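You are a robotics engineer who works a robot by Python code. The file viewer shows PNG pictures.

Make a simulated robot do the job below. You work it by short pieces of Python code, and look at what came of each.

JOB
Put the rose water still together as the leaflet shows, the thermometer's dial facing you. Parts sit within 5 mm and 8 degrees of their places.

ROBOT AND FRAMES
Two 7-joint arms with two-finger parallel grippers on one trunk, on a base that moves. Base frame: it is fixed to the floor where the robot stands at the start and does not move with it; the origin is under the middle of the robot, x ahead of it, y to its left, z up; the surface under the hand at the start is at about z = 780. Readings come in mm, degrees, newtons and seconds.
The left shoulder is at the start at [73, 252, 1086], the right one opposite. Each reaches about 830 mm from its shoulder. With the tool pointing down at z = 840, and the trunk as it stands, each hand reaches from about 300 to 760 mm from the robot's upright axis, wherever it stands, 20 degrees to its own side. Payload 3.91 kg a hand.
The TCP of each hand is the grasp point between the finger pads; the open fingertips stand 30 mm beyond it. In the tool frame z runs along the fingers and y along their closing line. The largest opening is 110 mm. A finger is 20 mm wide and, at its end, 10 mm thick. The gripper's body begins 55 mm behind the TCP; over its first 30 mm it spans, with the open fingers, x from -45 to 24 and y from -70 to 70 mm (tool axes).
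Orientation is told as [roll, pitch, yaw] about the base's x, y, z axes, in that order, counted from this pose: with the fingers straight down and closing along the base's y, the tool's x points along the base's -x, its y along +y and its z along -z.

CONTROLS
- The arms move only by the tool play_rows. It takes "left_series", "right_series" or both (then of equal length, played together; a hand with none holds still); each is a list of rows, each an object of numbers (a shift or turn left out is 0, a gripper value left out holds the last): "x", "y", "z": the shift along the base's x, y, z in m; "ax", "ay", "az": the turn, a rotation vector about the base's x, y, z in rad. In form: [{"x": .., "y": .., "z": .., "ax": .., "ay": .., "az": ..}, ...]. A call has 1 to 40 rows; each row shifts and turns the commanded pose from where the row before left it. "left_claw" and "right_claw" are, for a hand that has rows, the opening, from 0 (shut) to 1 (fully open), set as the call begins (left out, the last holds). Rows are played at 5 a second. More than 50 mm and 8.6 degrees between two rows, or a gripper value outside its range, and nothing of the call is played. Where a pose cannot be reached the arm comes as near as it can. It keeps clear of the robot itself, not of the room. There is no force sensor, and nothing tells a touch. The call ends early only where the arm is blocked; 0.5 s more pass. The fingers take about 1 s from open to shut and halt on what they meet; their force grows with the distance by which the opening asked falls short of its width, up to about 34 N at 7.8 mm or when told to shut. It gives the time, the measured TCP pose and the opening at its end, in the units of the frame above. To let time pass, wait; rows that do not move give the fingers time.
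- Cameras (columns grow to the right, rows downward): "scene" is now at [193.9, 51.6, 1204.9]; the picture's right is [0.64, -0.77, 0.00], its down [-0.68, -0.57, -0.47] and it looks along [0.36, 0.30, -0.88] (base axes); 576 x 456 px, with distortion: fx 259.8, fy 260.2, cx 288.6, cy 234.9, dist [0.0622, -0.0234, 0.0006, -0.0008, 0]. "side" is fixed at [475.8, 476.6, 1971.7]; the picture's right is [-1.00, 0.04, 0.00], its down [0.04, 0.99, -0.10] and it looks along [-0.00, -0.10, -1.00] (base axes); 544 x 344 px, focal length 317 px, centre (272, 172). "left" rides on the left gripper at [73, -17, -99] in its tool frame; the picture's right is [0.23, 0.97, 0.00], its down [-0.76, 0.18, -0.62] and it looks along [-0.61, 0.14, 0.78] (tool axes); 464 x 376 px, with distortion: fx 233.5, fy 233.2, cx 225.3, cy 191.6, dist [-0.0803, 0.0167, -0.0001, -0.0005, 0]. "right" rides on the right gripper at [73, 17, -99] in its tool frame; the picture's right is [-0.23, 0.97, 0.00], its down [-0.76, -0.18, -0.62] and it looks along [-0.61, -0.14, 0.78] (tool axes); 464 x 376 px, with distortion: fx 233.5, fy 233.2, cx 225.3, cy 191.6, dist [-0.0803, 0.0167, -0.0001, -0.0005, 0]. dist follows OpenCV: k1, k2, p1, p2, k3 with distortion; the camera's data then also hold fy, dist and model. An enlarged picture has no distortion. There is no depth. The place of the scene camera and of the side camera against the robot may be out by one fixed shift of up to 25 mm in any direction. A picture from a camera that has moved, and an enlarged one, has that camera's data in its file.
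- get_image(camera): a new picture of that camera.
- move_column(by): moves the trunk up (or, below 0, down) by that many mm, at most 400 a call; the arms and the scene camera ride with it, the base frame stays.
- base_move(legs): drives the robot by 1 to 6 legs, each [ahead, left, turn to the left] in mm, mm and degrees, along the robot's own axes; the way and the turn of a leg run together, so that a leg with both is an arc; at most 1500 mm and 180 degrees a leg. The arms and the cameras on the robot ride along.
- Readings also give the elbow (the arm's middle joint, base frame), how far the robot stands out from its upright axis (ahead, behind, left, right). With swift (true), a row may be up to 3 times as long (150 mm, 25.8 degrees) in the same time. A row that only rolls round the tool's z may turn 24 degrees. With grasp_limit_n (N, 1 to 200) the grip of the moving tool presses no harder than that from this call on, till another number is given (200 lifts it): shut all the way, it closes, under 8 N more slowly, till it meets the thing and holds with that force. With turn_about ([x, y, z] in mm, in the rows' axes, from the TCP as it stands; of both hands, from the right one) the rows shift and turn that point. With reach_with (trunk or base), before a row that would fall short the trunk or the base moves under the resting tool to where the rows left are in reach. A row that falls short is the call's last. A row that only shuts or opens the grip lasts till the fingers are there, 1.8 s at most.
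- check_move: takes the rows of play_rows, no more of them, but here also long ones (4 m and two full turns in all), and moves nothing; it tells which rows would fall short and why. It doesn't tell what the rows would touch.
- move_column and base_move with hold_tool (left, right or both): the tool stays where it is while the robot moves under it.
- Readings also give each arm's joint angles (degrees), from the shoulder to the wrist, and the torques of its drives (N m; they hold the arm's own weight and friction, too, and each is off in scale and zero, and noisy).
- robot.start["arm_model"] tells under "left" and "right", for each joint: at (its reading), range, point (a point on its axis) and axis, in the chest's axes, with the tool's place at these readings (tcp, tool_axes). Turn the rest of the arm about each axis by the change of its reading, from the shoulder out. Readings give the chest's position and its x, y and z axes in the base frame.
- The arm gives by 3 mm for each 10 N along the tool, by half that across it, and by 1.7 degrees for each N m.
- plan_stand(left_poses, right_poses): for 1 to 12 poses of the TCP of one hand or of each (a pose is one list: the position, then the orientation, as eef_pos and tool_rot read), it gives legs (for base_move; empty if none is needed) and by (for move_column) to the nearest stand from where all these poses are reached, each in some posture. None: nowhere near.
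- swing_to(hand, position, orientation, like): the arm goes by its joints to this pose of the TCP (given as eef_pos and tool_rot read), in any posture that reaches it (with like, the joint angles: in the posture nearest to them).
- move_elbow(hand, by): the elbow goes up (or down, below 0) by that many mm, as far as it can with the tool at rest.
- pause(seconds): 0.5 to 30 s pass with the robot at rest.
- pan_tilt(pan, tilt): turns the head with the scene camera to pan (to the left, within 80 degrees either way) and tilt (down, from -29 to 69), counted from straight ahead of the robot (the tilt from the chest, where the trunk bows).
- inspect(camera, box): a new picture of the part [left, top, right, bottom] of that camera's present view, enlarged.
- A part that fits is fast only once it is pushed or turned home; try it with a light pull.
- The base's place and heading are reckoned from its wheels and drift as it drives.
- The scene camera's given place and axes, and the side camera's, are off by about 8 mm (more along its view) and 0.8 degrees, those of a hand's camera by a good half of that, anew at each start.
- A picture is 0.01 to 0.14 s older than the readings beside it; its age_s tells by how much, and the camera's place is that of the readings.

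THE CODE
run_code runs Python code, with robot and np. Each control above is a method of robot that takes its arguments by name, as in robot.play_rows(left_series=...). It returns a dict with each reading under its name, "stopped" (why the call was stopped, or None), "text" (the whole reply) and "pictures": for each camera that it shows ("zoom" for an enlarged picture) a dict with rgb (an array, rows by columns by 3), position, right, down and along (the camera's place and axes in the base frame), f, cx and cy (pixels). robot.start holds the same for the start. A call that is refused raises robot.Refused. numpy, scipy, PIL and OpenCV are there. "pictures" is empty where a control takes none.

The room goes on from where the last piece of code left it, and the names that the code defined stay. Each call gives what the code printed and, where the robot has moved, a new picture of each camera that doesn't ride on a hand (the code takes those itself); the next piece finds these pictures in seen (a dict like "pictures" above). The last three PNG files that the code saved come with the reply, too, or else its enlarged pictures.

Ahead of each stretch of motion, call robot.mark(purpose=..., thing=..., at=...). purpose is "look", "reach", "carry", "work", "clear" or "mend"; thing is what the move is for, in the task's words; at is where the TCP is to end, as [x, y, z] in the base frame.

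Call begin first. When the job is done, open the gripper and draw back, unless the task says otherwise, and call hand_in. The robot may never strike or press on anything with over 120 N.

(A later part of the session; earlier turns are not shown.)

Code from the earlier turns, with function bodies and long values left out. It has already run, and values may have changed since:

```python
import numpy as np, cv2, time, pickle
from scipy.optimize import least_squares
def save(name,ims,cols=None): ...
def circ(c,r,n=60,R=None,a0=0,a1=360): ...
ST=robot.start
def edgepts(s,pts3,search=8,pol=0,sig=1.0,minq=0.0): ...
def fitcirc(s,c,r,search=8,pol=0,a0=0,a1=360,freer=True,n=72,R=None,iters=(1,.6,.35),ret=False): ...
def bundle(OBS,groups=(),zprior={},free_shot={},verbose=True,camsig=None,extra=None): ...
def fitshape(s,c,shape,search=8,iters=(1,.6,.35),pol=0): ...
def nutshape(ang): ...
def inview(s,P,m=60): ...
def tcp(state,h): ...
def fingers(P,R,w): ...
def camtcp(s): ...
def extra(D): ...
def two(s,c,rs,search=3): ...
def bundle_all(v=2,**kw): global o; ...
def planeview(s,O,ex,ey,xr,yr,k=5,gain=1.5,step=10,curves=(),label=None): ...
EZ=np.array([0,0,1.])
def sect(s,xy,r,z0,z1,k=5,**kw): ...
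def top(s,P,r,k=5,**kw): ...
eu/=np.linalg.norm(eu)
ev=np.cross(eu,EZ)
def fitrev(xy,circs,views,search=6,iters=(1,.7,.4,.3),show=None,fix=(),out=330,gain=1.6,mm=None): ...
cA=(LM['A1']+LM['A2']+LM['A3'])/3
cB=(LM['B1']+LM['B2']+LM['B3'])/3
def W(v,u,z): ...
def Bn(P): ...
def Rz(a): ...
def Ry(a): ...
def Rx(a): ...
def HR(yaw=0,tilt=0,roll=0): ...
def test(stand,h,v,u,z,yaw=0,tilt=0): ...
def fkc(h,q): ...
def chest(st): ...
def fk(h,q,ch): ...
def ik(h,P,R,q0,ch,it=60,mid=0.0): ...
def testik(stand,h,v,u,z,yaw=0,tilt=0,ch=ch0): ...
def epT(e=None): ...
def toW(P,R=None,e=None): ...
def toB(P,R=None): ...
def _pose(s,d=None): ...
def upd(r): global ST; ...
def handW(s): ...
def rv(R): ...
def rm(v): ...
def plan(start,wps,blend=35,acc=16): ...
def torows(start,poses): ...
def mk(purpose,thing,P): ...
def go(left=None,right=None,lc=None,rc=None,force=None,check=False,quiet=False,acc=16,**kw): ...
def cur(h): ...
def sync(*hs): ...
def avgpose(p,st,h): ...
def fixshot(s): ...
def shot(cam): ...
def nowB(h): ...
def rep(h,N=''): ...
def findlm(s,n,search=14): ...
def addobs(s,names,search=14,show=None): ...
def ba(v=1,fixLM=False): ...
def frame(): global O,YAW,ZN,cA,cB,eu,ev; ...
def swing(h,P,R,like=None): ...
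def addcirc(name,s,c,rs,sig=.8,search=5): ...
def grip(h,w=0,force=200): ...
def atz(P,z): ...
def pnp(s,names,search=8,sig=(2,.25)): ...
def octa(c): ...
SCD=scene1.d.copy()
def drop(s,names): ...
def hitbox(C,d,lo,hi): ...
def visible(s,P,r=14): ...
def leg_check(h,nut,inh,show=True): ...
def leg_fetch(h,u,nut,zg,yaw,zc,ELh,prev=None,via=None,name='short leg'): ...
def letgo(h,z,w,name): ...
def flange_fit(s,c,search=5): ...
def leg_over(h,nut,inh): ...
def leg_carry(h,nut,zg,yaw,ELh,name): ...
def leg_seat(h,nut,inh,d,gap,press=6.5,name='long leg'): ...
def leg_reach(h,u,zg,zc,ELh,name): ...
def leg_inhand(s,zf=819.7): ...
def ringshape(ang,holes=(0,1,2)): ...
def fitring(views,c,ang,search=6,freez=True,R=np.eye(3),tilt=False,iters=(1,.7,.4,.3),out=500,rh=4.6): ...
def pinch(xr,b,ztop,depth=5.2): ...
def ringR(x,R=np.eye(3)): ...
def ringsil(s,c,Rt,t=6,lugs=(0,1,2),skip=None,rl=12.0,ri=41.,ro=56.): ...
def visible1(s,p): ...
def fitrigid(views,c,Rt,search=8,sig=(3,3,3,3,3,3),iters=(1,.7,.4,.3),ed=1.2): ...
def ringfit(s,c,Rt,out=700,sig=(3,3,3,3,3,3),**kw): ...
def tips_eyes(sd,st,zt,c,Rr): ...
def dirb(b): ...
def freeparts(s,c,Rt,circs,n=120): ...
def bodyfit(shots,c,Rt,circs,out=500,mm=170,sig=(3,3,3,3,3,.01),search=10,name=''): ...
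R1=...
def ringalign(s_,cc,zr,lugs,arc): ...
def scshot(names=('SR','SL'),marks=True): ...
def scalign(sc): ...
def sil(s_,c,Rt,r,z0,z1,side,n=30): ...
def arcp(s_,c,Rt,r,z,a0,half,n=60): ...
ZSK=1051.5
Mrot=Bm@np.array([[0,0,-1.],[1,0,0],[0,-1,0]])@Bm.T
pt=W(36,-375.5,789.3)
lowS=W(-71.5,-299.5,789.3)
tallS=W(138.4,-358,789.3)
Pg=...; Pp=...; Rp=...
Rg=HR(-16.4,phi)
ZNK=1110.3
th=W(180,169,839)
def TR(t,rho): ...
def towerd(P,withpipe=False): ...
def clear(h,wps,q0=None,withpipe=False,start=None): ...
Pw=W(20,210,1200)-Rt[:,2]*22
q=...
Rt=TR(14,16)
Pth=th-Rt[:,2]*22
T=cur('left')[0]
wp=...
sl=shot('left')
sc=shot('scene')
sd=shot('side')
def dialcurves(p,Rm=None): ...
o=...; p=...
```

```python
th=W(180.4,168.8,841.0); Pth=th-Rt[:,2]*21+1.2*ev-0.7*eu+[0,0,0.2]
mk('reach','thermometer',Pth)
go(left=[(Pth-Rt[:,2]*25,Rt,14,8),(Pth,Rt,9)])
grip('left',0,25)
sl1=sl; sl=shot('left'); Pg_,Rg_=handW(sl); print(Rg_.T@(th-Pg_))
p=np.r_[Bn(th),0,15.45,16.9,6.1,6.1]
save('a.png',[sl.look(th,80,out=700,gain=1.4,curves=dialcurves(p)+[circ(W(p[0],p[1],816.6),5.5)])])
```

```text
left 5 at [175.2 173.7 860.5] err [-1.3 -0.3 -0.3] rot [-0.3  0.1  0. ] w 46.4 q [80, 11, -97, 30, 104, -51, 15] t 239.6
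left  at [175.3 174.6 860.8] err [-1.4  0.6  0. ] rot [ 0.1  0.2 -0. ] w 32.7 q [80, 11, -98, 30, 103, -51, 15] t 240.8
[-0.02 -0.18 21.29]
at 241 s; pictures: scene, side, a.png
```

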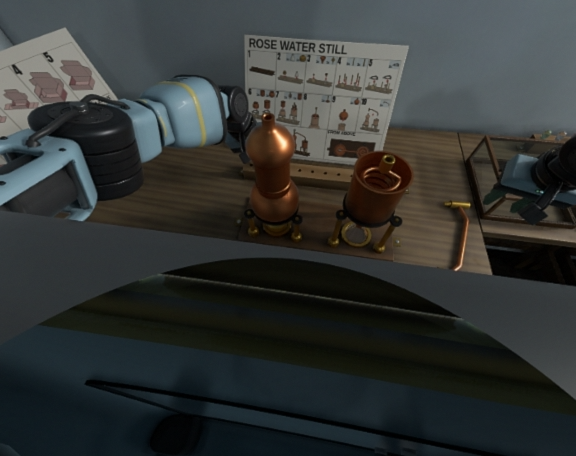

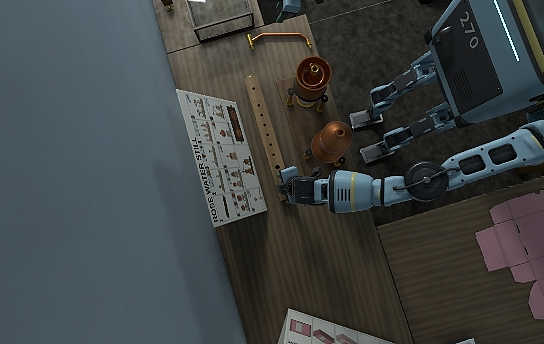

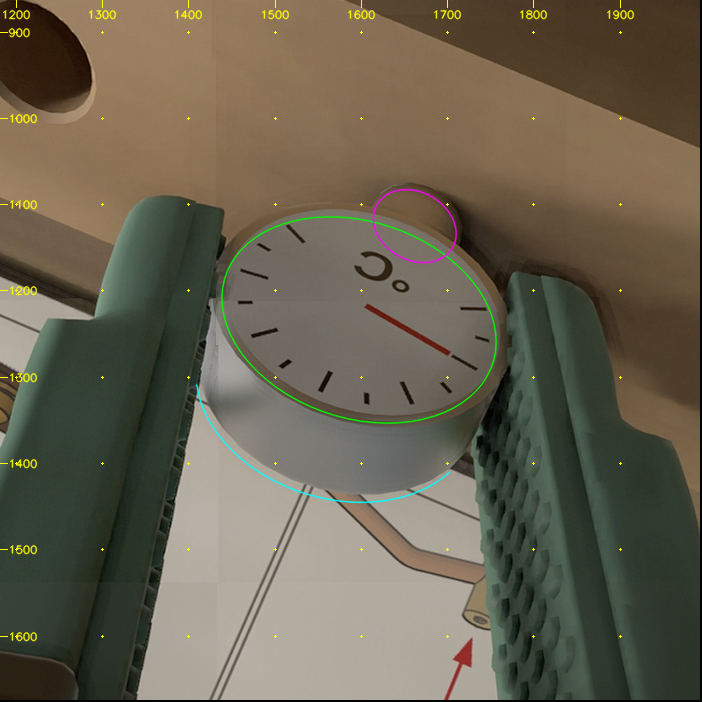

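```python
sl.fill([1100,700,2100,1700]); sl2=sl
Pw=W(20,212,1200)-Rt[:,2]*21
mk('carry','thermometer',Pw)
go(left=[(Pth+[0,0,30],None,9,8),(Pth+[0,0,48],None,14)],acc=8)
if ST['left_grip_width']>31:
    go(left=[(Pth+[0,0,85],None,25,30),(W(122,215,1100),None,42,60),(Pw,None,40)],acc=12)
sl=shot('left'); sc=shot('scene'); sc.d=SCD.copy(); sd=shot('side')
P_,R_=handW(sl); tc=P_+R_@[0,0,21.5]
nk=W(2,104.6,ZNK)
save('a.png',[cv2.resize(sl.raw,None,fx=1.5,fy=1.5),sl.look(tc-[0,0,12],70,out=560,gain=1.4),sc.look(tc-[0,0,12],100,out=560,gain=1.5)])
```

```text
left 6 at [175.3 174.5 909.9] err [-1.4  0.5  1.1] rot [ 0.1  0.2 -0. ] w 32.7 q [86, 17, -101, 43, 102, -52, 24] t 242.6
left 12 at [  12.9  218.1 1220.9] err [-2.1  0.   1.4] rot [ 0.2  0.2 -0. ] w 32.7 q [123, 49, -99, 101, 106, -76, 54] t 245.5
at 246 s; pictures: scene, side
```

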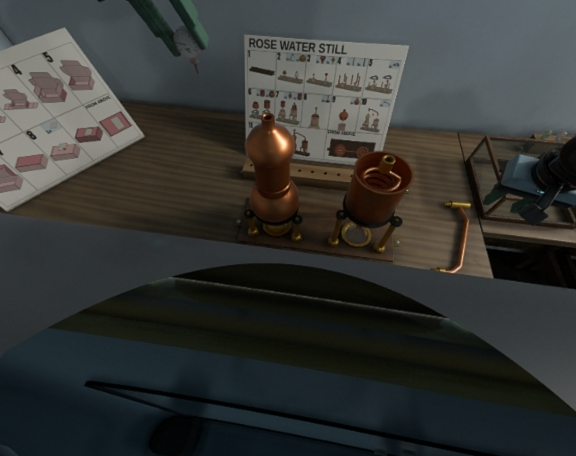

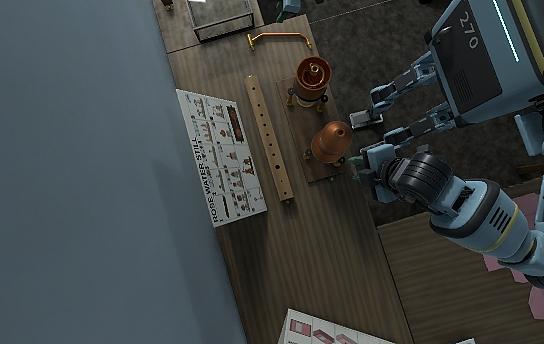

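View /workdir/runs/start0/a.png

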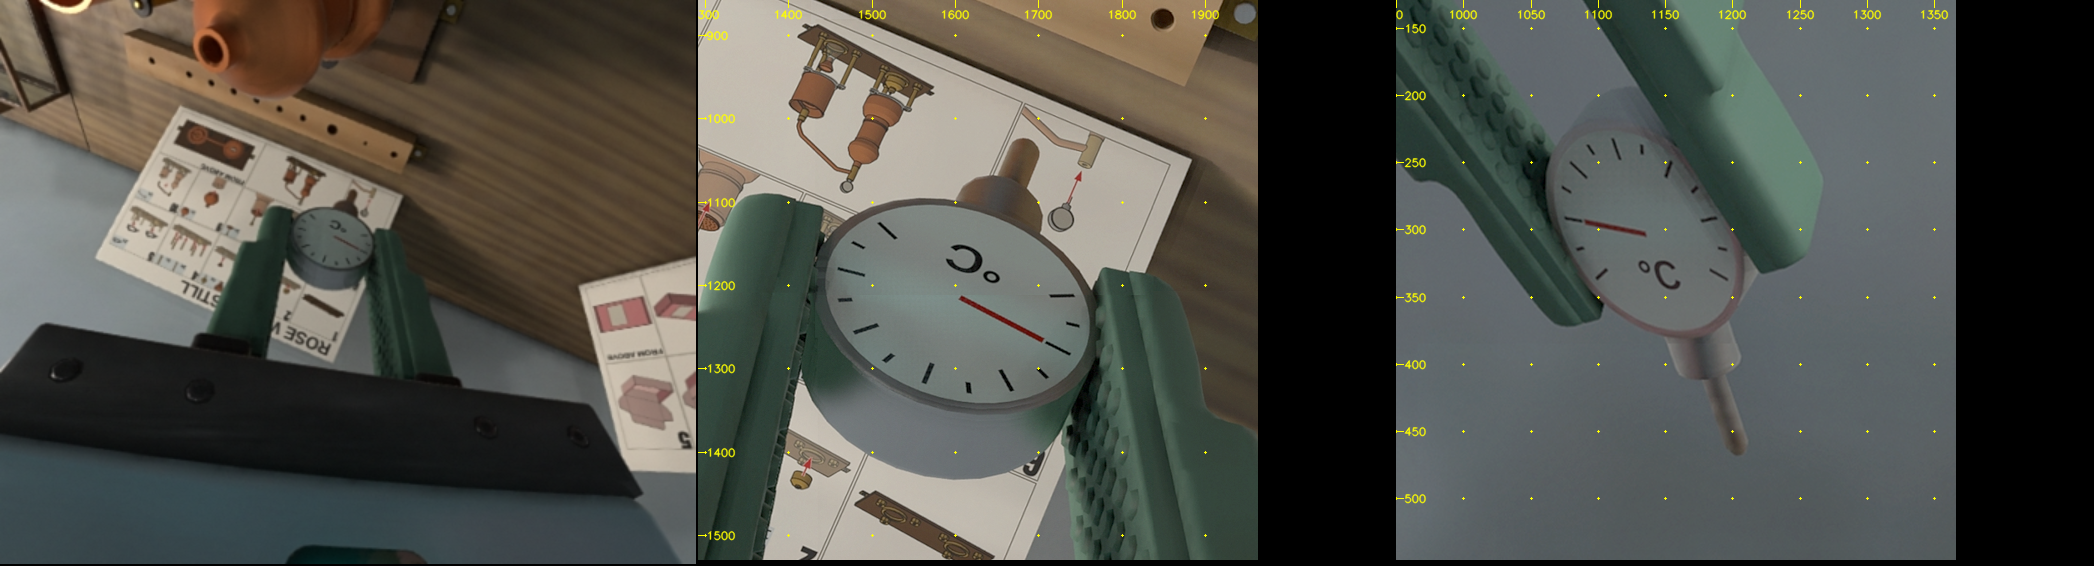

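```python
sr=shot('right')
print(Bn(lowS),Bn(tallS),Bn(pt),Bn(Pg),Bn(Pp)); print(Rg,Rp,Mrot)
save('b.png',[sr.look(pt,330,out=900,gain=1.5,pts=[lowS,tallS,pt]),sd.look(pt,330,out=900,gain=1.5,pts=[lowS,tallS,pt])])
```

```text
[ -71.5 -299.5  789.3] [ 138.4 -358.   789.3] [  36.  -375.5  789.3] [  25.97 -372.55  811.72] [ -22.42   -7.55 1124.55]
[[-0.95  0.04  0.31]
 [ 0.04  1.   -0.01]
 [-0.31  0.   -0.95]] [[ 0.62 -0.07  0.78]
 [-0.74  0.27  0.61]
 [-0.26 -0.96  0.12]] [[-0.24 -0.06 -0.97]
 [ 0.94  0.24 -0.24]
 [ 0.24 -0.97  0.  ]]
at 246 s; pictures: b.png
```

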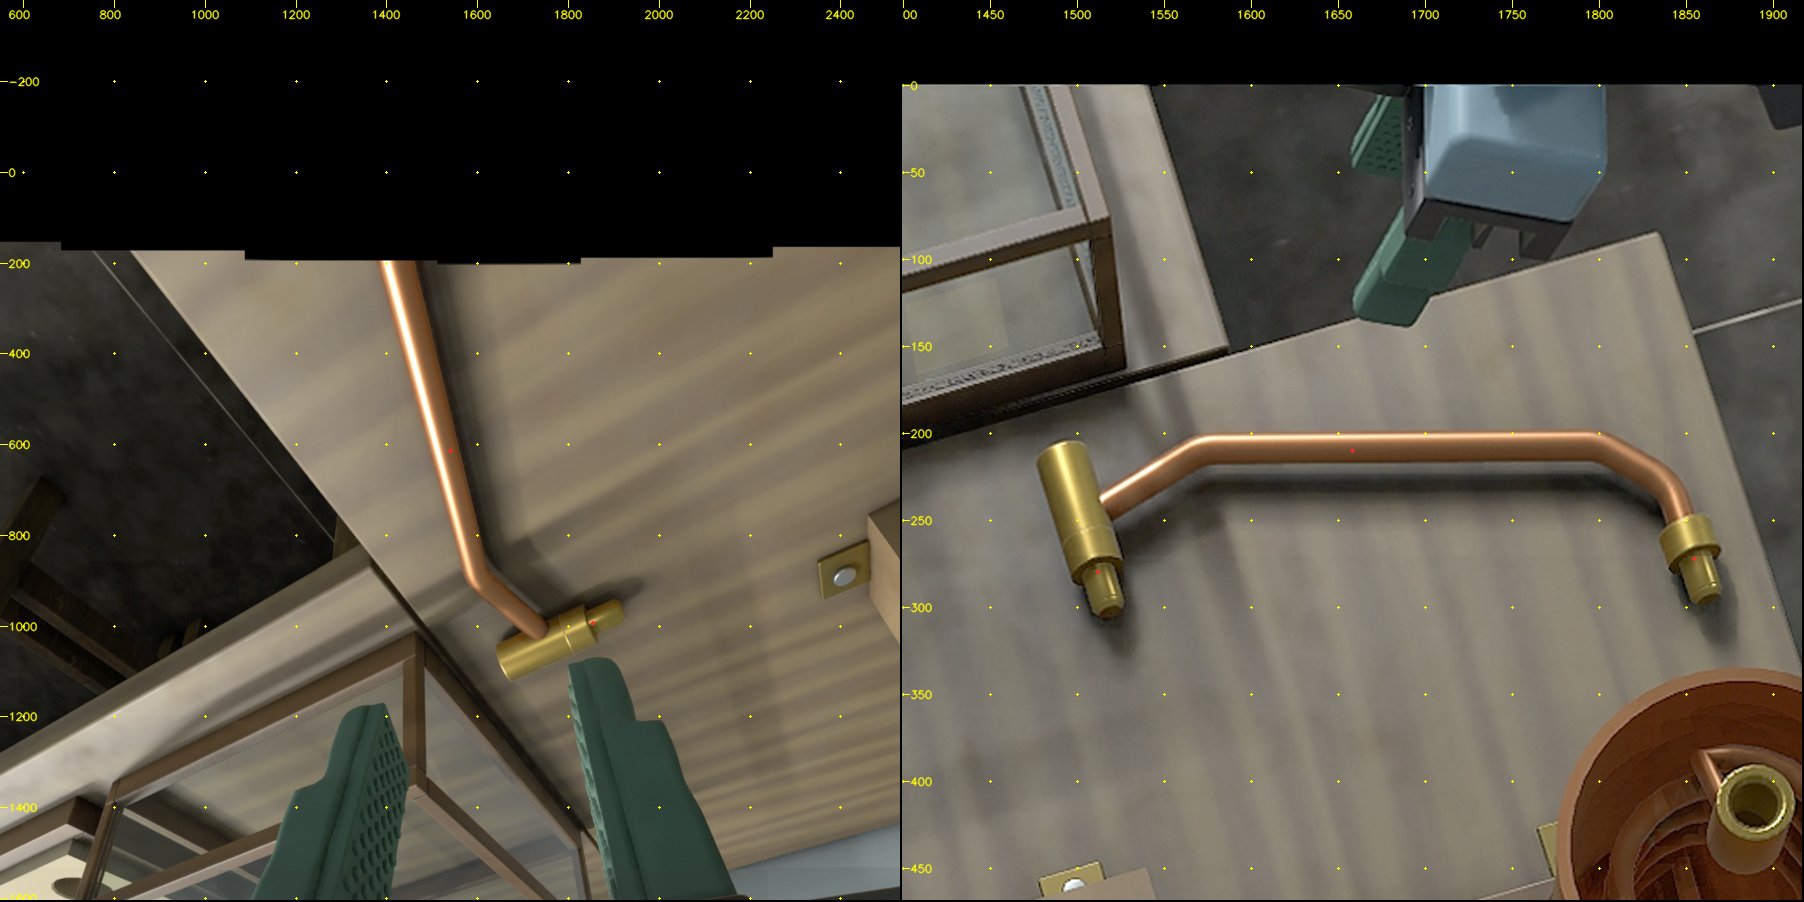

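```python
O=W(0,0,789.3)
ims=[planeview(s_,O,ev,-eu,(-95,165),(275,420),k=5,gain=1.5,label=s_.cam) for s_ in (sr,sd,sc)]
save('a.png',ims[:2],1); save('b.png',ims[2:],1)
```

```text
at 246 s; pictures: a.png, b.png
```

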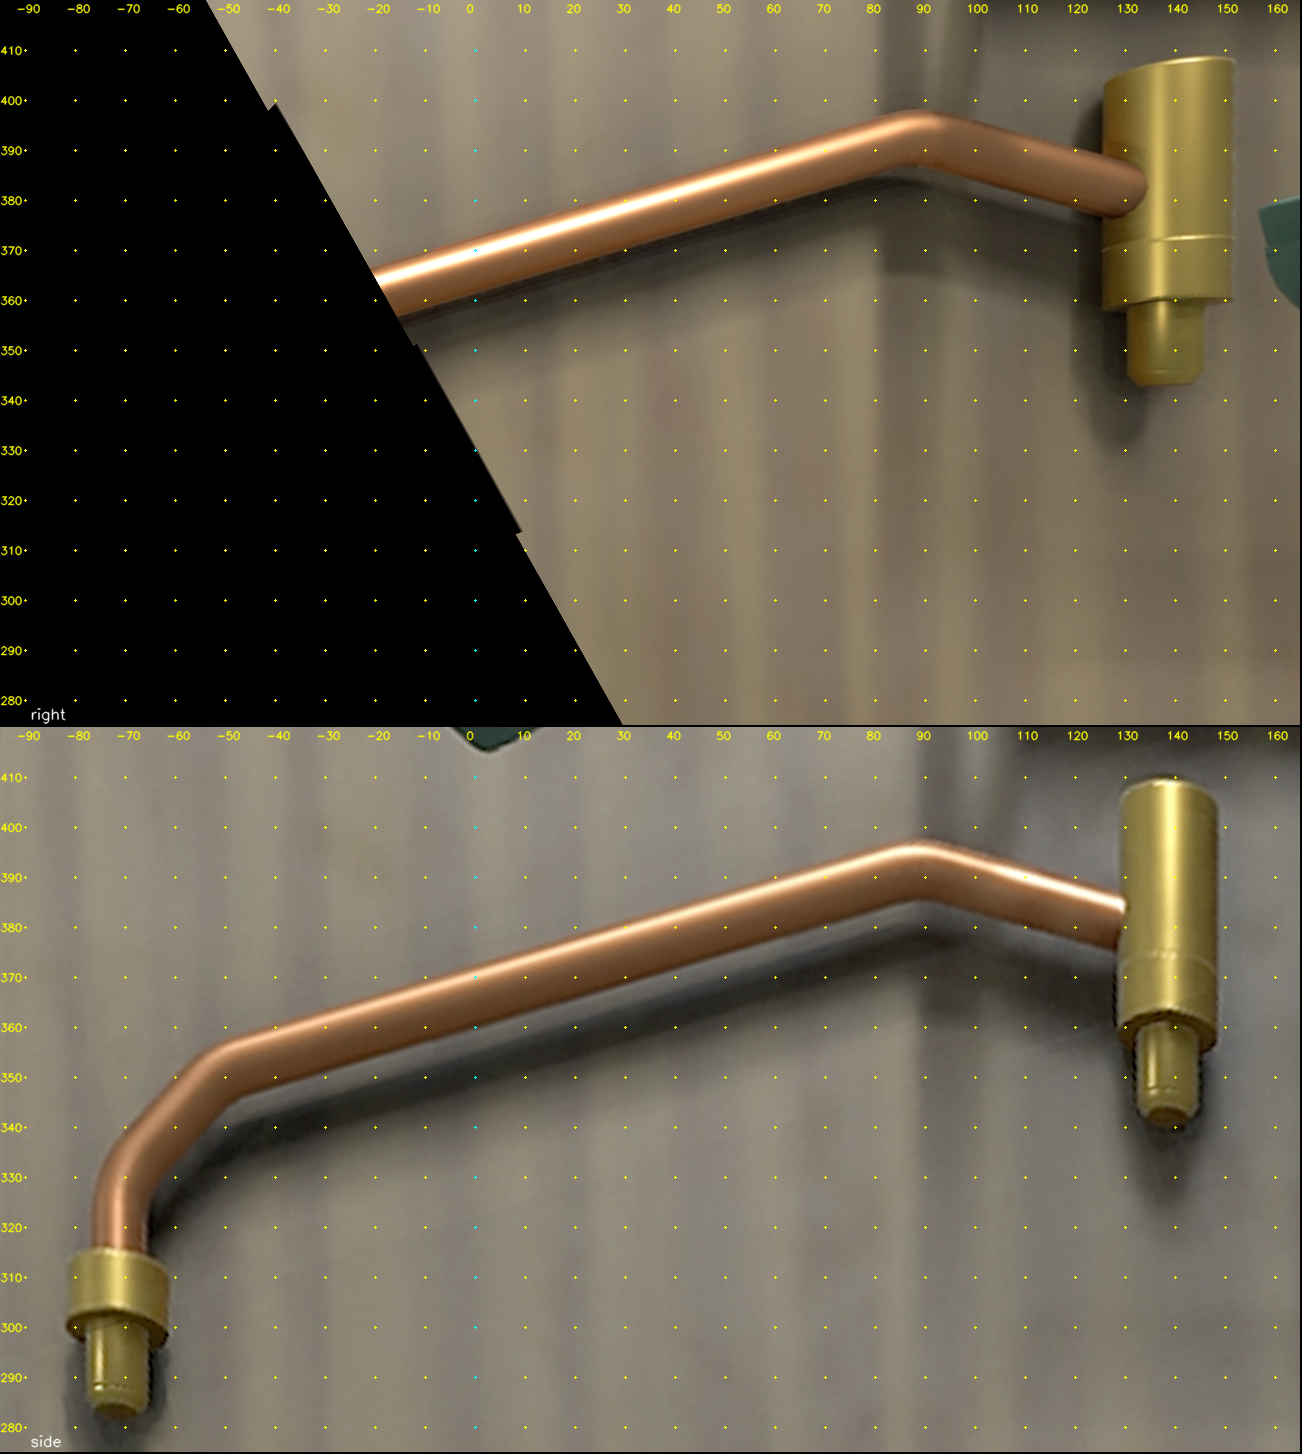

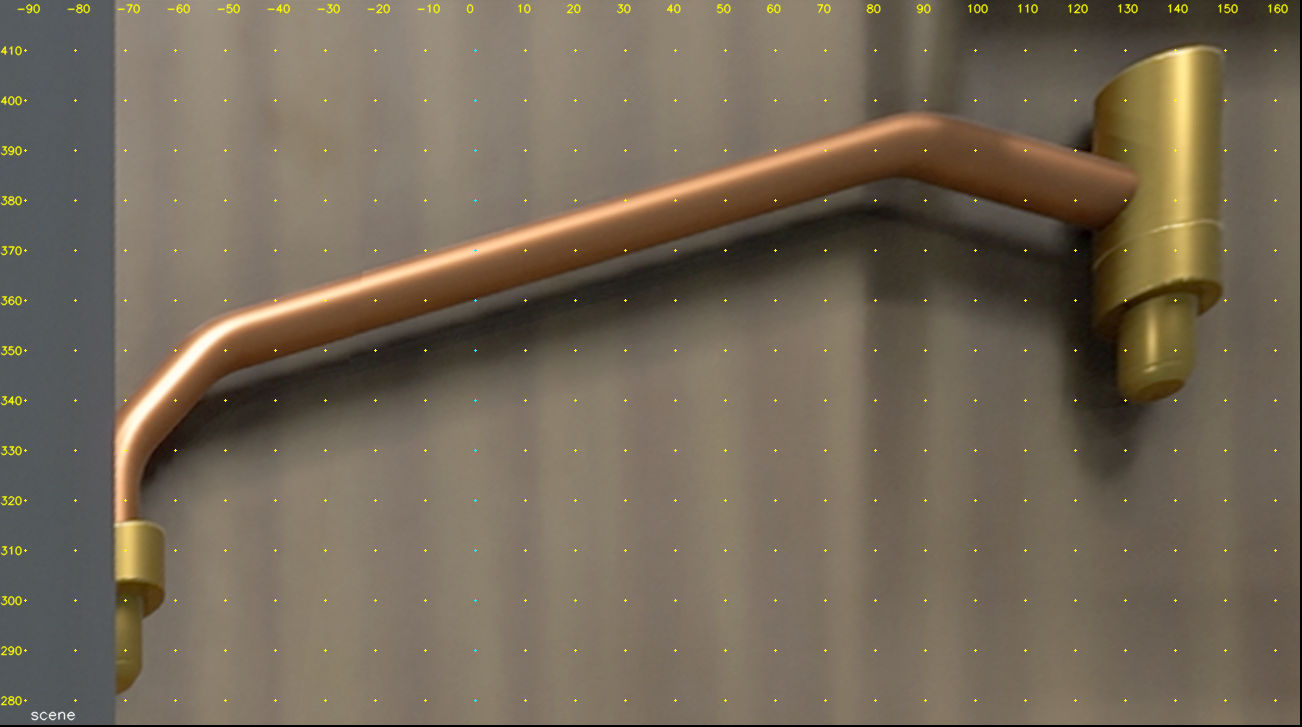

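```python
PM=dict(X=210.,Y=59.,b0=(21.,51.),b1=(159.5,91.5),e=78.5)
def pipesegs(m=PM):
    X,Y=m['X'],m['Y']; b0=np.array(m['b0']); b1=np.array(m['b1']); e=np.array([X,m['e']])
    L=lambda a,b,s,t:(a+(b-a)*s,a+(b-a)*t)
    return {'lowc':((0,2),(0,11),10),'lowp':((0,-12),(0,-5),6),'main':(*L(b0,b1,.06,.94),5.5),'mainA':(*L(b0,b1,.06,.42),5.5),'mainB':(*L(b0,b1,.76,.94),5.5),
            'neck':(*L(b1,e,.15,.68),5.5),'tallc':((X,Y+2),(X,Y+11),10),'talls':((X,Y+30),(X,Y+44),9.6),'tallp':((X,Y-12),(X,Y-5),6),'knee':(*L(np.array([0,30.]),b0,.25,.75),5.5)}
def sil(s,A,B,r,n=None):
    C,_=s.pose(); a=(B-A)/np.linalg.norm(B-A); w=(C-A)-((C-A)@a)*a; D=np.linalg.norm(w); w/=D; nn=np.cross(a,w)
    t=np.linspace(0,1,n or int(np.clip(np.linalg.norm(B-A)/1.2,8,40)))[:,None]
    return [A+(B-A)*t+r*(w*r/D+sg*nn*np.sqrt(1-(r/D)**2)) for sg in(1,-1)]
def pipecurves(s,O,R,names,m=PM):
    S=pipesegs(m); out=[]
    for n in names:
        a,b,r=S[n]; out+=sil(s,O+R@np.r_[a,0],O+R@np.r_[b,0],r)
    return out
def fitpipe(views,O,R,sig=(3,3,3,2,2,2),search=8,shape=False,camfree={},piv=(105,60,0),extra=None):
    m=dict(PM); cf=[s for s,_ in views if s.cam in camfree]; d0={id(s):s.d.copy() for s in cf}
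    def un(x):
        R2=R@rm(np.radians(x[3:6])); O2=O+R@x[:3]+R@np.array(piv)-R2@np.array(piv)
        mm=dict(PM)
        if shape: mm['b0']=(PM['b0'][0],PM['b0'][1]+x[6]); mm['b1']=(PM['b1'][0]+x[7],PM['b1'][1]+x[8]); mm['e']=PM['e']+x[9]
        for i,s in enumerate(cf): s.d=d0[id(s)]+np.r_[x[10+3*i:13+3*i],0,0,0]
        return O2,R2,mm
    x=np.zeros(10+3*len(cf)); sg=np.r_[sig,[2]*4,np.repeat([camfree[s.cam] for s in cf],3)]
    for f in (1,.6,.4,.3):
        O2,R2,mm=un(x); E=[[edgepts(s,c,max(search*f,2)) for c in pipecurves(s,O2,R2,n,mm)] for s,n in views]
        def res(x):
            O2,R2,mm=un(x); r=[x/sg]
            for (s,n),Es in zip(views,E):
                ps=s.pose()
                for c,(e,nn,v) in zip(pipecurves(s,O2,R2,n,mm),Es): r.append(np.sum((s.proj(c,ps)-e)*nn,1)/np.sqrt(len(c))/.5)
            if extra: r.append(extra(O2,R2))
            return np.concatenate(r)
        o=least_squares(res,x,loss='soft_l1',f_scale=1); x=o.x
    sdv=np.sqrt(np.diag(np.linalg.inv(o.jac.T@o.jac)))
    print('x',x,'\nsd',sdv,'cost %.1f'%(2*o.cost)); return un(x)
Rl=np.c_[ev,-eu,-EZ]; Rl=np.c_[ev,-eu,np.cross(ev,-eu)]; Ol=W(-71.2,-300,789.3)
views=[(sr,['neck','tallc','talls','tallp','mainB']),(sd,['main','neck','tallc','talls','tallp','lowc','lowp']),(sc,['main','neck','tallc','talls','tallp'])]
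sd_d0=sd.d.copy()
O1,R1,m1=fitpipe(views,Ol,Rl,sig=(3,.5,.3,1.5,.1,1),shape=True,camfree={'side':2,'scene':2})
print(Bn(O1),Bn(O1+R1@[210,59,0]),m1)
save('a.png',[s_.look(O1+R1@[120,60,0],270,out=900,asp=.6,gain=1.5,grid=False,curves=pipecurves(s_,O1,R1,n,m1)) for s_,n in views[1:2]]+[sr.look(O1+R1@[190,75,0],130,out=900,asp=.6,gain=1.5,grid=False,curves=pipecurves(sr,O1,R1,views[0][1],m1))],2)
sd.d=sd_d0; sc.d=SCD.copy()
xn,i1=fitrev(nk[:2],[(11,ZNK),(8,ZNK)],[(sl,0,None),(sl,1,None),(sc,0,None),(sc,1,None),(sd,0,None)],fix=(2,4),show='neck',out=300)
print(Bn(np.r_[xn[:2],0]))
for s_ in (sl,sc,sd):
    c,_,q_=fitcirc(s_,atz(np.r_[xn[:2],0],ZNK),11,search=6,freer=False); print(s_.cam,'neck',Bn(c),q_)
for s_ in (sc,sd):
    c,_,q_=fitcirc(s_,W(-.3,-104.7,ZSK),10,search=6,freer=False); print(s_.cam,'coil',Bn(c),q_); i1.append(s_.look(c,35,out=300,gain=1.5,grid=False,curves=[circ(c,10)]))
save('b.png',i1)
```

```text
Traceback (most recent call last):
  File "code141", line 40, in <module>
    O1,R1,m1=fitpipe(views,Ol,Rl,sig=(3,.5,.3,1.5,.1,1),shape=True,camfree={'side':2,'scene':2})
             ~~~~~~~^^^^^^^^^^^^^^^^^^^^^^^^^^^^^^^^^^^^^^^^^^^^^^^^^^^^^^^^^^^^^^^^^^^^^^^^^^^^
  File "code141", line 26, in fitpipe
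    O2,R2,mm=un(x); E=[[edgepts(s,c,max(search*f,2)) for c in pipecurves(s,O2,R2,n,mm)] for s,n in views]
                        ~~~~~~~^^^^^^^^^^^^^^^^^^^^^
cv2.error: OpenCV(4.12.0) /io/opencv/modules/imgproc/src/smooth.dispatch.cpp:618: error: (-215:Assertion failed) !_src.empty() in function 'GaussianBlur'
at 246 s; pictures: none, as the robot has not moved
```

```python
print(Rl,Ol)
for s_,n in views:
    for c in pipecurves(s_,Ol,Rl,n): print(s_.cam,s_.proj(c).min(0),s_.proj(c).max(0),s_.img.shape)
```

```text
[[ 0.97  0.24 -0.  ]
 [ 0.24 -0.97  0.  ]
 [-0.   -0.   -1.  ]] [ 327.45 -115.84 1578.6 ]
right [  838.12 -4181.  ] [ 1091.31 -3467.36] (2796, 3324, 3)
right [  881.71 -4502.46] [ 1141.51 -3718.48] (2796, 3324, 3)
right [  428.33 -5183.9 ] [  488.07 -4978.27] (2796, 3324, 3)
right [  662.42 -4299.11] [  719.91 -4139.88] (2796, 3324, 3)
right [  630.62 -6017.96] [  742.83 -5633.65] (2796, 3324, 3)
right [  846.7  -4971.75] [  952.24 -4678.33] (2796, 3324, 3)
right [  393.85 -4646.77] [  436.28 -4507.6 ] (2796, 3324, 3)
right [  535.45 -4165.4 ] [  577.17 -4045.22] (2796, 3324, 3)
right [ 1169.42 -3133.65] [ 1260.58 -2516.83] (2796, 3324, 3)
right [ 1255.56 -3194.48] [ 1337.76 -2564.95] (2796, 3324, 3)
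side [ 1472.24 -1691.75] [ 2043.93 -1681.96] (2064, 3264, 3)
side [ 1476.03 -1606.98] [ 2035.84 -1597.57] (2064, 3264, 3)
side [ 1289.01 -1663.59] [ 1396.39 -1607.05] (2064, 3264, 3)
side [ 1309.84 -1583.02] [ 1415.  -1527.4] (2064, 3264, 3)
side [ 1284.63 -1529.15] [ 1295.59 -1495.58] (2064, 3264, 3)
side [ 1205.17 -1476.88] [ 1215.86 -1443.54] (2064, 3264, 3)
side [ 1243.28 -1649.89] [ 1260.09 -1598.38] (2064, 3264, 3)
side [ 1167.92 -1598.93] [ 1184.34 -1547.75] (2064, 3264, 3)
side [ 1288.35 -1457.93] [ 1296.89 -1431.69] (2064, 3264, 3)
side [ 1240.39 -1426.83] [ 1248.8 -1400.7] (2064, 3264, 3)
side [ 2266.   -1577.75] [ 2279.1  -1543.86] (2064, 3264, 3)
side [ 2182.45 -1478.38] [ 2195.   -1445.26] (2064, 3264, 3)
side [ 2272.24 -1496.78] [ 2282.41 -1470.37] (2064, 3264, 3)
side [ 2221.54 -1438.  ] [ 2231.45 -1411.96] (2064, 3264, 3)
scene [ -634289.83 -1616524.75] [1776810.96  579255.47] (2736, 3456, 3)
scene [-798080.84 -987858.48] [1136090.   696476.8] (2736, 3456, 3)
scene [ 21235.76 -28821.98] [ 33168.14 -18463.92] (2736, 3456, 3)
scene [ 17536.34 -20070.76] [ 24506.99 -14391.95] (2736, 3456, 3)
scene [ 13108.94 -11044.98] [ 13476.71 -10925.04] (2736, 3456, 3)
scene [ 18489.35 -17213.99] [ 19132.4 -16927.9] (2736, 3456, 3)
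scene [ 14366.78 -11601.33] [ 14994.48 -11395.43] (2736, 3456, 3)
scene [ 20380.72 -18150.79] [ 21496.58 -17657.65] (2736, 3456, 3)
scene [ 13276.97 -11686.88] [ 13577.69 -11582.88] (2736, 3456, 3)
scene [ 16194.06 -15129.9 ] [ 16608.46 -14957.29] (2736, 3456, 3)
at 246 s; pictures: none, as the robot has not moved
```

```python
O=O-[0,0,789.3]; print(O,Bn(lowS),Bn(cA),Bn(cB),Bn(cur('left')[0]))
Ol=W(-71.2,-300,789.3)
O1,R1,m1=fitpipe(views,Ol,Rl,sig=(3,.5,.3,1.5,.1,1),shape=True,camfree={'side':2,'scene':2})
print(Bn(O1),Bn(O1+R1@[210,59,0]),m1)
save('a.png',[s_.look(O1+R1@[120,60,0],270,out=900,asp=.6,gain=1.5,grid=False,curves=pipecurves(s_,O1,R1,n,m1)) for s_,n in views[1:2]]+[sr.look(O1+R1@[190,75,0],130,out=900,asp=.6,gain=1.5,grid=False,curves=pipecurves(sr,O1,R1,views[0][1],m1))],2)
sd.d=sd_d0; sc.d=SCD.copy()
xn,i1=fitrev(nk[:2],[(11,ZNK),(8,ZNK)],[(sl,0,None),(sl,1,None),(sc,0,None),(sc,1,None),(sd,0,None)],fix=(2,4),show='neck',out=300)
print(Bn(np.r_[xn[:2],0]))
for s_ in (sl,sc,sd):
    c,_,q_=fitcirc(s_,atz(np.r_[xn[:2],0],ZNK),11,search=6,freer=False); print(s_.cam,'neck',Bn(c),q_)
for s_ in (sc,sd):
    c,_,q_=fitcirc(s_,W(-.3,-104.7,ZSK),10,search=6,freer=False); print(s_.cam,'coil',Bn(c),q_); i1.append(s_.look(c,35,out=300,gain=1.5,grid=False,curves=[circ(c,10)]))
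save('b.png',i1)
```

```text
[323.46 192.46   0.  ] [ -71.5 -299.5  789.3] [ -0.   105.02 800.9 ] [  -0.   -105.02  800.9 ] [  14.92  217.62 1219.59]
Traceback (most recent call last):
  File "code143", line 3, in <module>
    O1,R1,m1=fitpipe(views,Ol,Rl,sig=(3,.5,.3,1.5,.1,1),shape=True,camfree={'side':2,'scene':2})
             ~~~~~~~^^^^^^^^^^^^^^^^^^^^^^^^^^^^^^^^^^^^^^^^^^^^^^^^^^^^^^^^^^^^^^^^^^^^^^^^^^^^
  File "code141", line 34, in fitpipe
    o=least_squares(res,x,loss='soft_l1',f_scale=1); x=o.x
  File "code141", line 31, in res
    for c,(e,nn,v) in zip(pipecurves(s,O2,R2,n,mm),Es): r.append(np.sum((s.proj(c,ps)-e)*nn,1)/np.sqrt(len(c))/.5)
                                                                         ~~~~~~~~~~~~^~
ValueError: operands could not be broadcast together with shapes (22,2) (23,2)
at 246 s; pictures: none, as the robot has not moved
```

```python
def pipecurves(s,O_,R,names,m=PM):
    S=pipesegs(m); out=[]
    for n in names:
        a,b,r=S[n]; out+=sil(s,O_+R@np.r_[a,0],O_+R@np.r_[b,0],r,n=40 if n=='main' else 14)
    return out
sd.d=sd_d0.copy(); sc.d=SCD.copy()
O1,R1,m1=fitpipe(views,Ol,Rl,sig=(3,.5,.3,1.5,.1,1),shape=True,camfree={'side':2,'scene':2})
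print(Bn(O1),Bn(O1+R1@[210,59,0]),m1)
save('a.png',[s_.look(O1+R1@[120,60,0],270,out=900,asp=.6,gain=1.5,grid=False,curves=pipecurves(s_,O1,R1,n,m1)) for s_,n in views[1:2]]+[sr.look(O1+R1@[190,75,0],130,out=900,asp=.6,gain=1.5,grid=False,curves=pipecurves(sr,O1,R1,views[0][1],m1))],2)
sd.d=sd_d0.copy(); sc.d=SCD.copy()
xn,i1=fitrev(nk[:2],[(11,ZNK),(8,ZNK)],[(sl,0,None),(sl,1,None),(sc,0,None),(sc,1,None),(sd,0,None)],fix=(2,4),show='neck',out=300)
print(Bn(np.r_[xn[:2],0]))
for s_ in (sl,sc,sd):
    c,_,q_=fitcirc(s_,atz(np.r_[xn[:2],0],ZNK),11,search=6,freer=False); print(s_.cam,'neck',Bn(c),q_)
for s_ in (sc,sd):
    c,_,q_=fitcirc(s_,W(-.3,-104.7,ZSK),10,search=6,freer=False); print(s_.cam,'coil',Bn(c),q_); i1.append(s_.look(c,35,out=300,gain=1.5,grid=False,curves=[circ(c,10)]))
save('b.png',i1)
```

```text
x [ 0.04  0.19  0.9  -0.26 -0.05 -0.11  0.79  1.46  1.47  1.04  0.58 -0.26  1.1  -0.37  0.37  2.35] 
sd [0.7  0.52 0.83 0.29 0.11 0.21 0.71 0.48 0.64 0.73 0.73 0.94 1.69 1.56 0.78 1.6 ] cost 100.7
[ -71.27 -300.4   788.22] [ 138.84 -358.99  788.3 ] {'X': 210.0, 'Y': 59.0, 'b0': (21.0, np.float64(51.793464589611055)), 'b1': (np.float64(160.9611854866419), np.float64(92.96929344683033)), 'e': np.float64(79.53730643625639)}
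neck xy [299.21 294.87] r,z [[11.0, 1111.4], [8.0, 1111.4]] res 0.26
[  1.42 105.23   0.  ]
left neck [   1.84  104.53 1110.3 ] 0.14070538827892165
scene neck [   2.5   105.85 1110.3 ] 0.14023906717777362
side neck [   2.33  105.65 1110.3 ] 0.11494082215517218
scene coil [   0.27 -106.29 1051.5 ] 0.6570546063458352
side coil [  -0.81 -107.62 1051.5 ] 0.607436656915108
at 246 s; pictures: a.png, b.png
```

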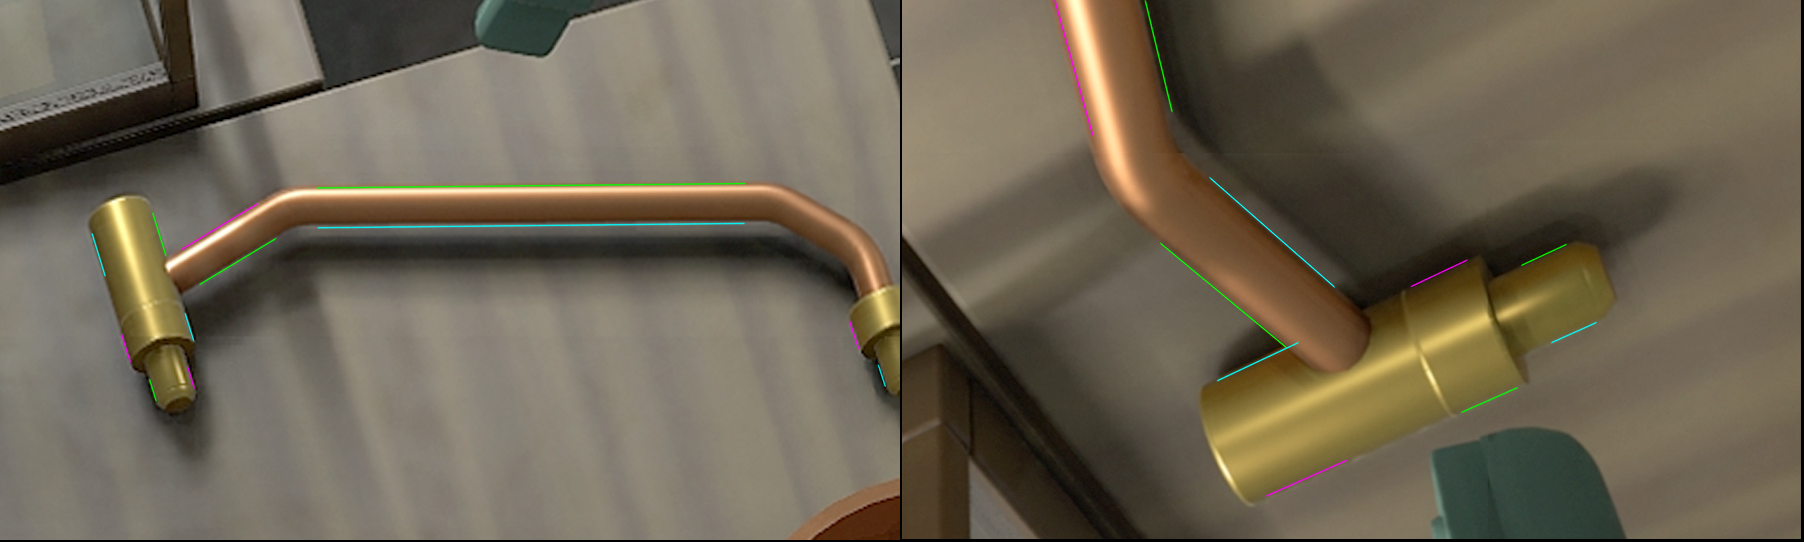

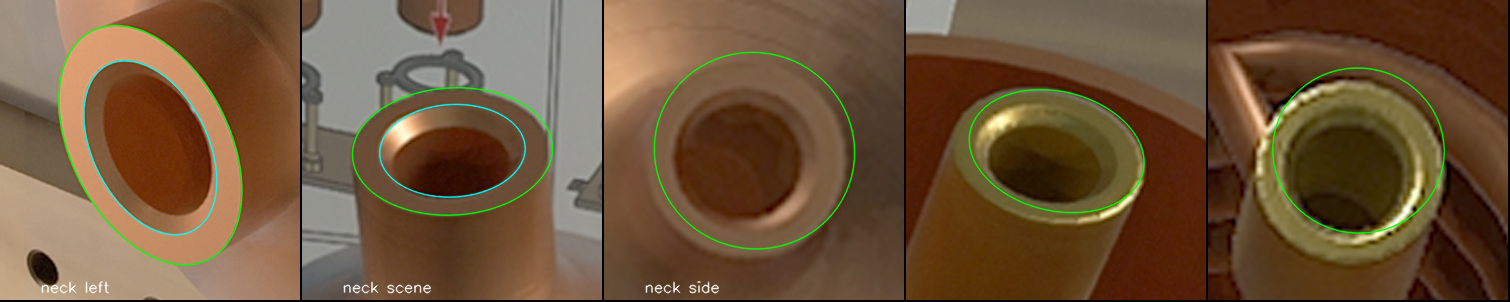

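```python
PM.update(b0=(21.,51.3),b1=(160.5,92.3),e=79.)
def pipesegs(m=PM):
    X,Y=m['X'],m['Y']; b0=np.array(m['b0']); b1=np.array(m['b1']); e=np.array([X,m['e']]); rt=4.9
    L=lambda a,b,s,t:(a+(b-a)*s,a+(b-a)*t)
    return {'lowc':((0,2),(0,11),10),'lowp':((0,-12),(0,-5),6),'main':(*L(b0,b1,.06,.94),rt),'mainA':(*L(b0,b1,.06,.42),rt),'mainB':(*L(b0,b1,.76,.94),rt),
            'neck':(*L(b1,e,.15,.68),rt),'tallc':((X,Y+2),(X,Y+11),10),'talls':((X,Y+30),(X,Y+44),9.6),'tallp':((X,Y-12),(X,Y-5),6),'knee':(*L(np.array([0,30.]),b0,.25,.75),rt)}
pt=W(36,-376.5,789.3); Pg=pt-23.8*Rg[:,2]
mk('reach','pipe',Pg)
go(right=[(Pg-Rg[:,2]*60,Rg,35,25),(Pg-Rg[:,2]*15,Rg,18,8),(Pg,Rg,8)],rc=32)
sr0=shot('right'); sr0.fill([1000,600,2400,1600])
grip('right',0,200)
sr=shot('right'); sd=shot('side'); sc=shot('scene'); sc.d=SCD.copy()
save('a.png',[cv2.resize(sr.raw,None,fx=1.5,fy=1.5),sr.look(pt,80,out=560,gain=1.4,pts=[pt]),sd.look(pt,300,out=560,gain=1.5,curves=pipecurves(sd,Ol,Rl,['main','lowc','talls']),grid=False)])
```

```text
right 9 at [  27.9 -375.   811.9] err [-0.8 -0.8 -0.1] rot [0.  0.2 0.2] w 31.8 q [70, 52, -94, 82, 57, -52, 60] t 247.8
right  at [  27.9 -374.6  811.9] err [-0.9 -0.4 -0.1] rot [-0.   0.2  0.2] w 10.0 q [70, 52, -94, 82, 57, -52, 60] t 248.3
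at 248 s; pictures: scene, side
```

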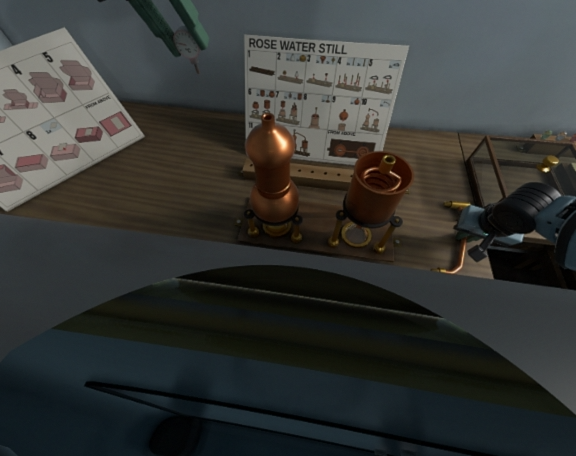

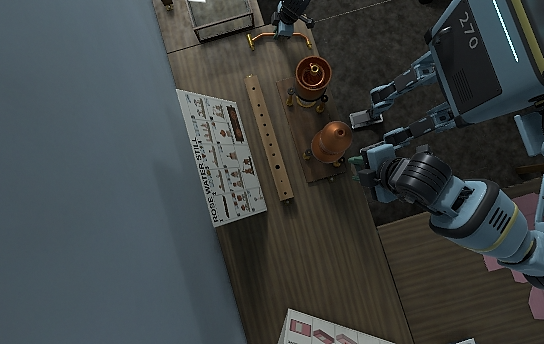

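```python
views=[(sd,['mainA','neck','tallc','talls','tallp','lowc','lowp'])]
sd_d0=sd.d.copy()
O1,R1,_=fitpipe(views,Ol,Rl,sig=(3,3,.1,.1,.1,2),search=6)
print(Bn(O1),Bn(O1+R1@[210,59,0]))
Pg_,Rg_=handW(sr)
save('a.png',[cv2.resize(sr.raw,None,fx=1.3,fy=1.3),sr.look(pt,100,out=560,gain=1.4,pts=[pt],curves=pipecurves(sr,O1,R1,['main'])),sd.look(pt,300,out=700,gain=1.5,curves=pipecurves(sd,O1,R1,['main','lowc','talls']),grid=False)])
```

```text
x [-0.32 -0.59  0.01 -0.01  0.01 -0.32  0.    0.    0.    0.  ] 
sd [0.11 0.19 0.1  0.1  0.1  0.13 2.   2.   2.   2.  ] cost 17.9
[ -71.85 -299.99  789.27] [ 138.47 -357.83  789.3 ]
at 248 s; pictures: none, as the robot has not moved
```

View /workdir/runs/start0/a.png

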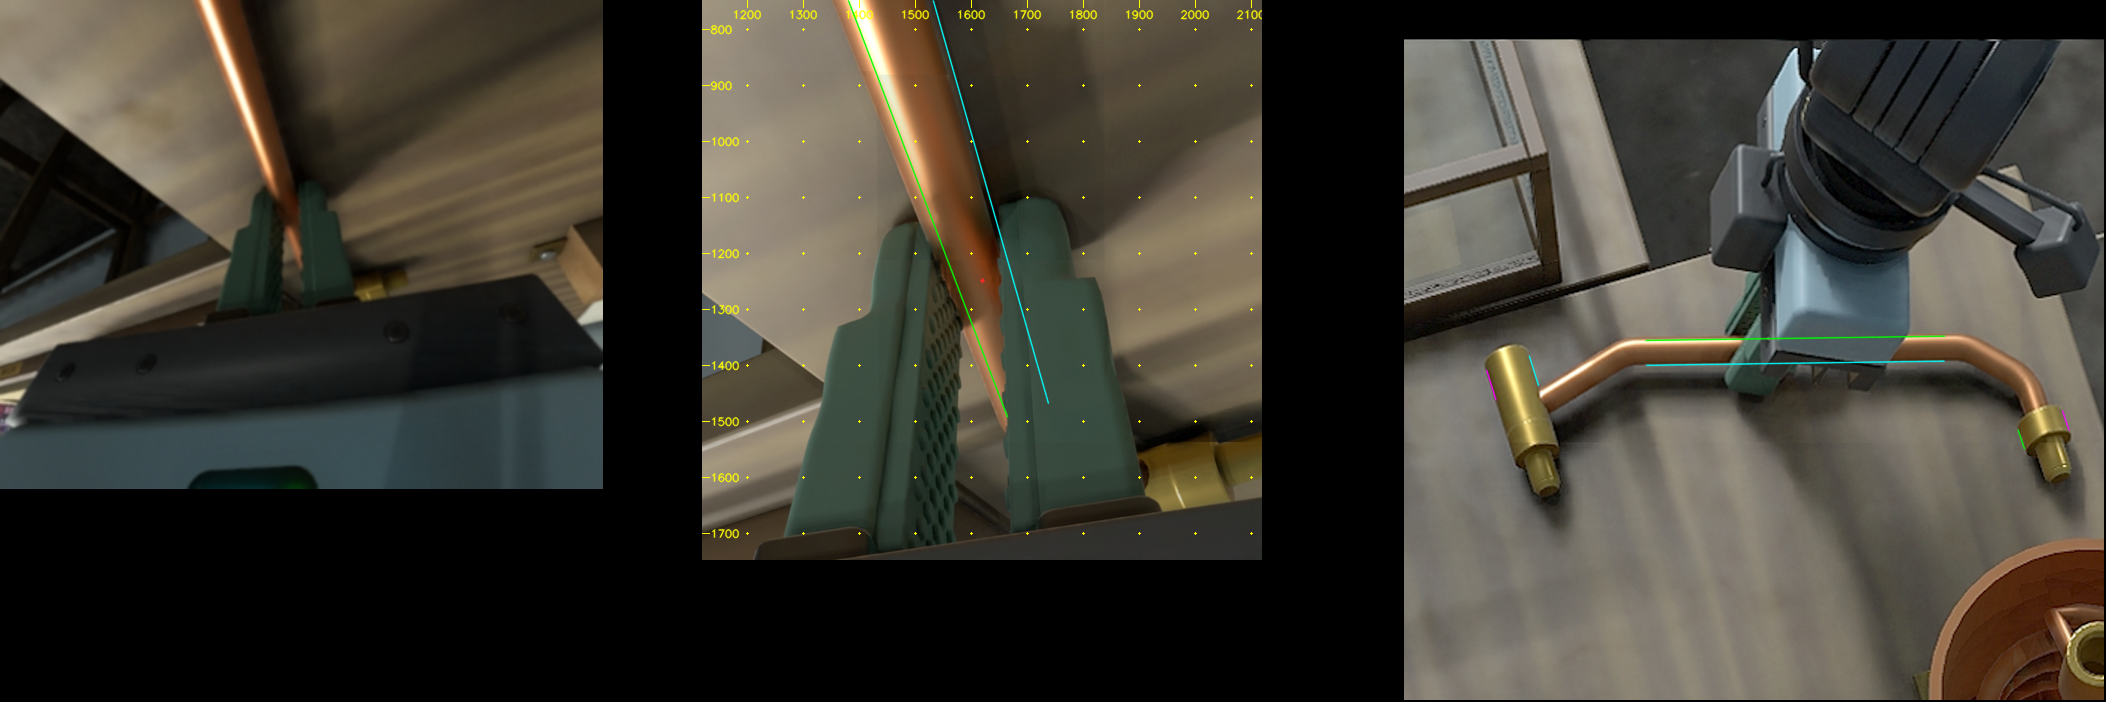

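```python
Rh=Rg_.T@R1; Oh=Rg_.T@(O1-Pg_)
b0,b1=np.r_[PM['b0'],0],np.r_[PM['b1'],0]; tdir=Rh@(b1-b0); tdir/=np.linalg.norm(tdir)
gp=b0+(b1-b0)*(107-21)/(160.5-21); print('tube dir in tool',tdir*57.3,'grasp pt',Oh+Rh@gp)
Oh=Oh-np.array([0,(Oh+Rh@gp)[1],0])
SB=W(-0.2,-105,ZSK); SA=W(1.8,105,ZSK)
ex=(SA-SB)/np.linalg.norm(SA-SB); Rtg=np.c_[ex,EZ,np.cross(ex,EZ)]
Rp=Rtg@Rh.T; Pp=SB-Rp@Oh; print(Bn(Pp),[[round(Rp[:,i]@a,2) for a in(ev,eu,EZ)] for i in range(3)])
pp=np.array([[0,-17,0],[0,0,0],[0,30,0],[21,51,0],[90,72,0],[160,92,0],[210,42,0],[210,60,0],[210,108,0]],float)
wpr=[(Pg+[0,0,150],None,40,60),(W(0,-200,1185),Rp,42,60),(Pp+[0,0,52],Rp,35,18),(Pp+[0,0,27],Rp,12)]
for P,R in plan((Pg+[0,0,25],Rg),wpr)[::2]:
    Q=P+(Oh+pp@Rh.T)@R.T; print(Bn(P).round(0),'pipe clr %.0f'%(towerd(Q).min()-8),'low',Bn(Q[0]).round(0),'tall',Bn(Q[6]).round(0))
q=clear('right',wpr+[(Pp,Rp,10)])
r=go(right=wpr+[(Pp,Rp,10)],check=True)
```

```text
tube dir in tool [-54.55   0.12  17.54] grasp pt [-0.43  0.82 23.84]
[ -21.82   -5.18 1125.89] [[np.float64(0.3), np.float64(-0.92), np.float64(-0.27)], [np.float64(0.0), np.float64(0.28), np.float64(-0.96)], [np.float64(0.95), np.float64(0.28), np.float64(0.09)]]
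[  29. -374.  850.] pipe clr 104 low [ -71. -283.  827.] tall [ 139. -342.  828.]
[  29. -374.  917.] pipe clr 104 low [ -71. -283.  894.] tall [ 139. -341.  895.]
[  27. -364.  972.] pipe clr 105 low [ -76. -282.  936.] tall [ 137. -326.  955.]
[  24. -344. 1001.] pipe clr 109 low [ -83. -284.  940.] tall [ 129. -292.  993.]
[  20. -322. 1028.] pipe clr 114 low [ -83. -289.  945.] tall [ 117. -256. 1026.]
[  17. -301. 1056.] pipe clr 98 low [ -76. -296.  955.] tall [ 103. -221. 1056.]
[  13. -280. 1083.] pipe clr 82 low [ -62. -302.  971.] tall [  87. -188. 1082.]
[  10. -258. 1110.] pipe clr 82 low [ -43. -308.  994.] tall [  69. -158. 1105.]
[   6. -237. 1138.] pipe clr 78 low [ -21. -309. 1025.] tall [  52. -130. 1125.]
[   3. -216. 1165.] pipe clr 85 low [   4. -306. 1062.] tall [  35. -105. 1142.]
[  -2. -177. 1182.] pipe clr 96 low [  17. -276. 1089.] tall [  22.  -67. 1150.]
[ -10. -115. 1182.] pipe clr 81 low [  12. -215. 1091.] tall [  14.   -5. 1150.]
[ -17.  -47. 1179.] pipe clr 39 low [   4. -147. 1088.] tall [   6.   63. 1147.]
[ -22.   -7. 1173.] pipe clr 21 low [  -0. -107. 1081.] tall [   2.  103. 1140.]
[ -22.   -5. 1153.] pipe clr 1 low [  -0. -105. 1062.] tall [   2.  105. 1120.]
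[  29. -374.  826.] e0 fing 151 body 102 cam 121 wrist 127 fore 123 [ 71  53 -93  84  57 -53  61]
[  29. -374.  894.] e0 fing 151 body 108 cam 124 wrist 141 fore 141 [ 77  57 -92  92  61 -61  60]
[  28. -369.  959.] e0 fing 151 body 119 cam 143 wrist 150 fore 158 [ 83  61 -90 100  61 -68  60]
[  25. -350.  993.] e0 fing 140 body 108 cam 137 wrist 135 fore 150 [ 85  62 -91 110  50 -71  62]
[  21. -328. 1021.] e0 fing 128 body 90 cam 134 wrist 122 fore 143 [ 87  62 -93 118  37 -74  62]
[  18. -307. 1049.] e0 fing 111 body 79 cam 134 wrist 117 fore 143 [ 88  62 -95 125  24 -77  60]
[  14. -285. 1076.] e0 fing 101 body 76 cam 136 wrist 117 fore 146 [ 89  62 -98 130  12 -78  55]
[  11. -263. 1104.] e0 fing 97 body 78 cam 138 wrist 120 fore 152 [  90   62 -100  133    1  -77   50]
[   7. -242. 1132.] e0 fing 101 body 83 cam 141 wrist 126 fore 157 [  91   62 -103  135  -10  -73   43]
[   3. -220. 1159.] e0 fing 113 body 92 cam 146 wrist 133 fore 163 [  93   63 -105  136  -20  -67   37]
[  -1. -187. 1180.] e0 fing 110 body 94 cam 141 wrist 133 fore 160 [  94   61 -106  136  -26  -64   33]
[  -8. -128. 1182.] e0 fing 95 body 75 cam 111 wrist 119 fore 143 [  94   50 -105  136  -24  -73   29]
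[ -16.  -59. 1180.] e0 fing 99 body 70 cam 89 wrist 115 fore 136 [  92   36 -103  133  -22  -83   25]
[ -21.   -9. 1175.] e0 fing 74 body 70 cam 82 wrist 120 fore 137 [  91   26 -102  128  -21  -89   24]
[ -22.   -5. 1155.] e0 fing 55 body 63 cam 65 wrist 104 fore 124 [  89   25 -104  127  -24  -89   25]
[ -22.   -5. 1135.] e0 fing 42 body 56 cam 47 wrist 89 fore 113 [  87   25 -106  125  -26  -88   26]
32 rows; every row is in reach
at 248 s; pictures: scene, side
```

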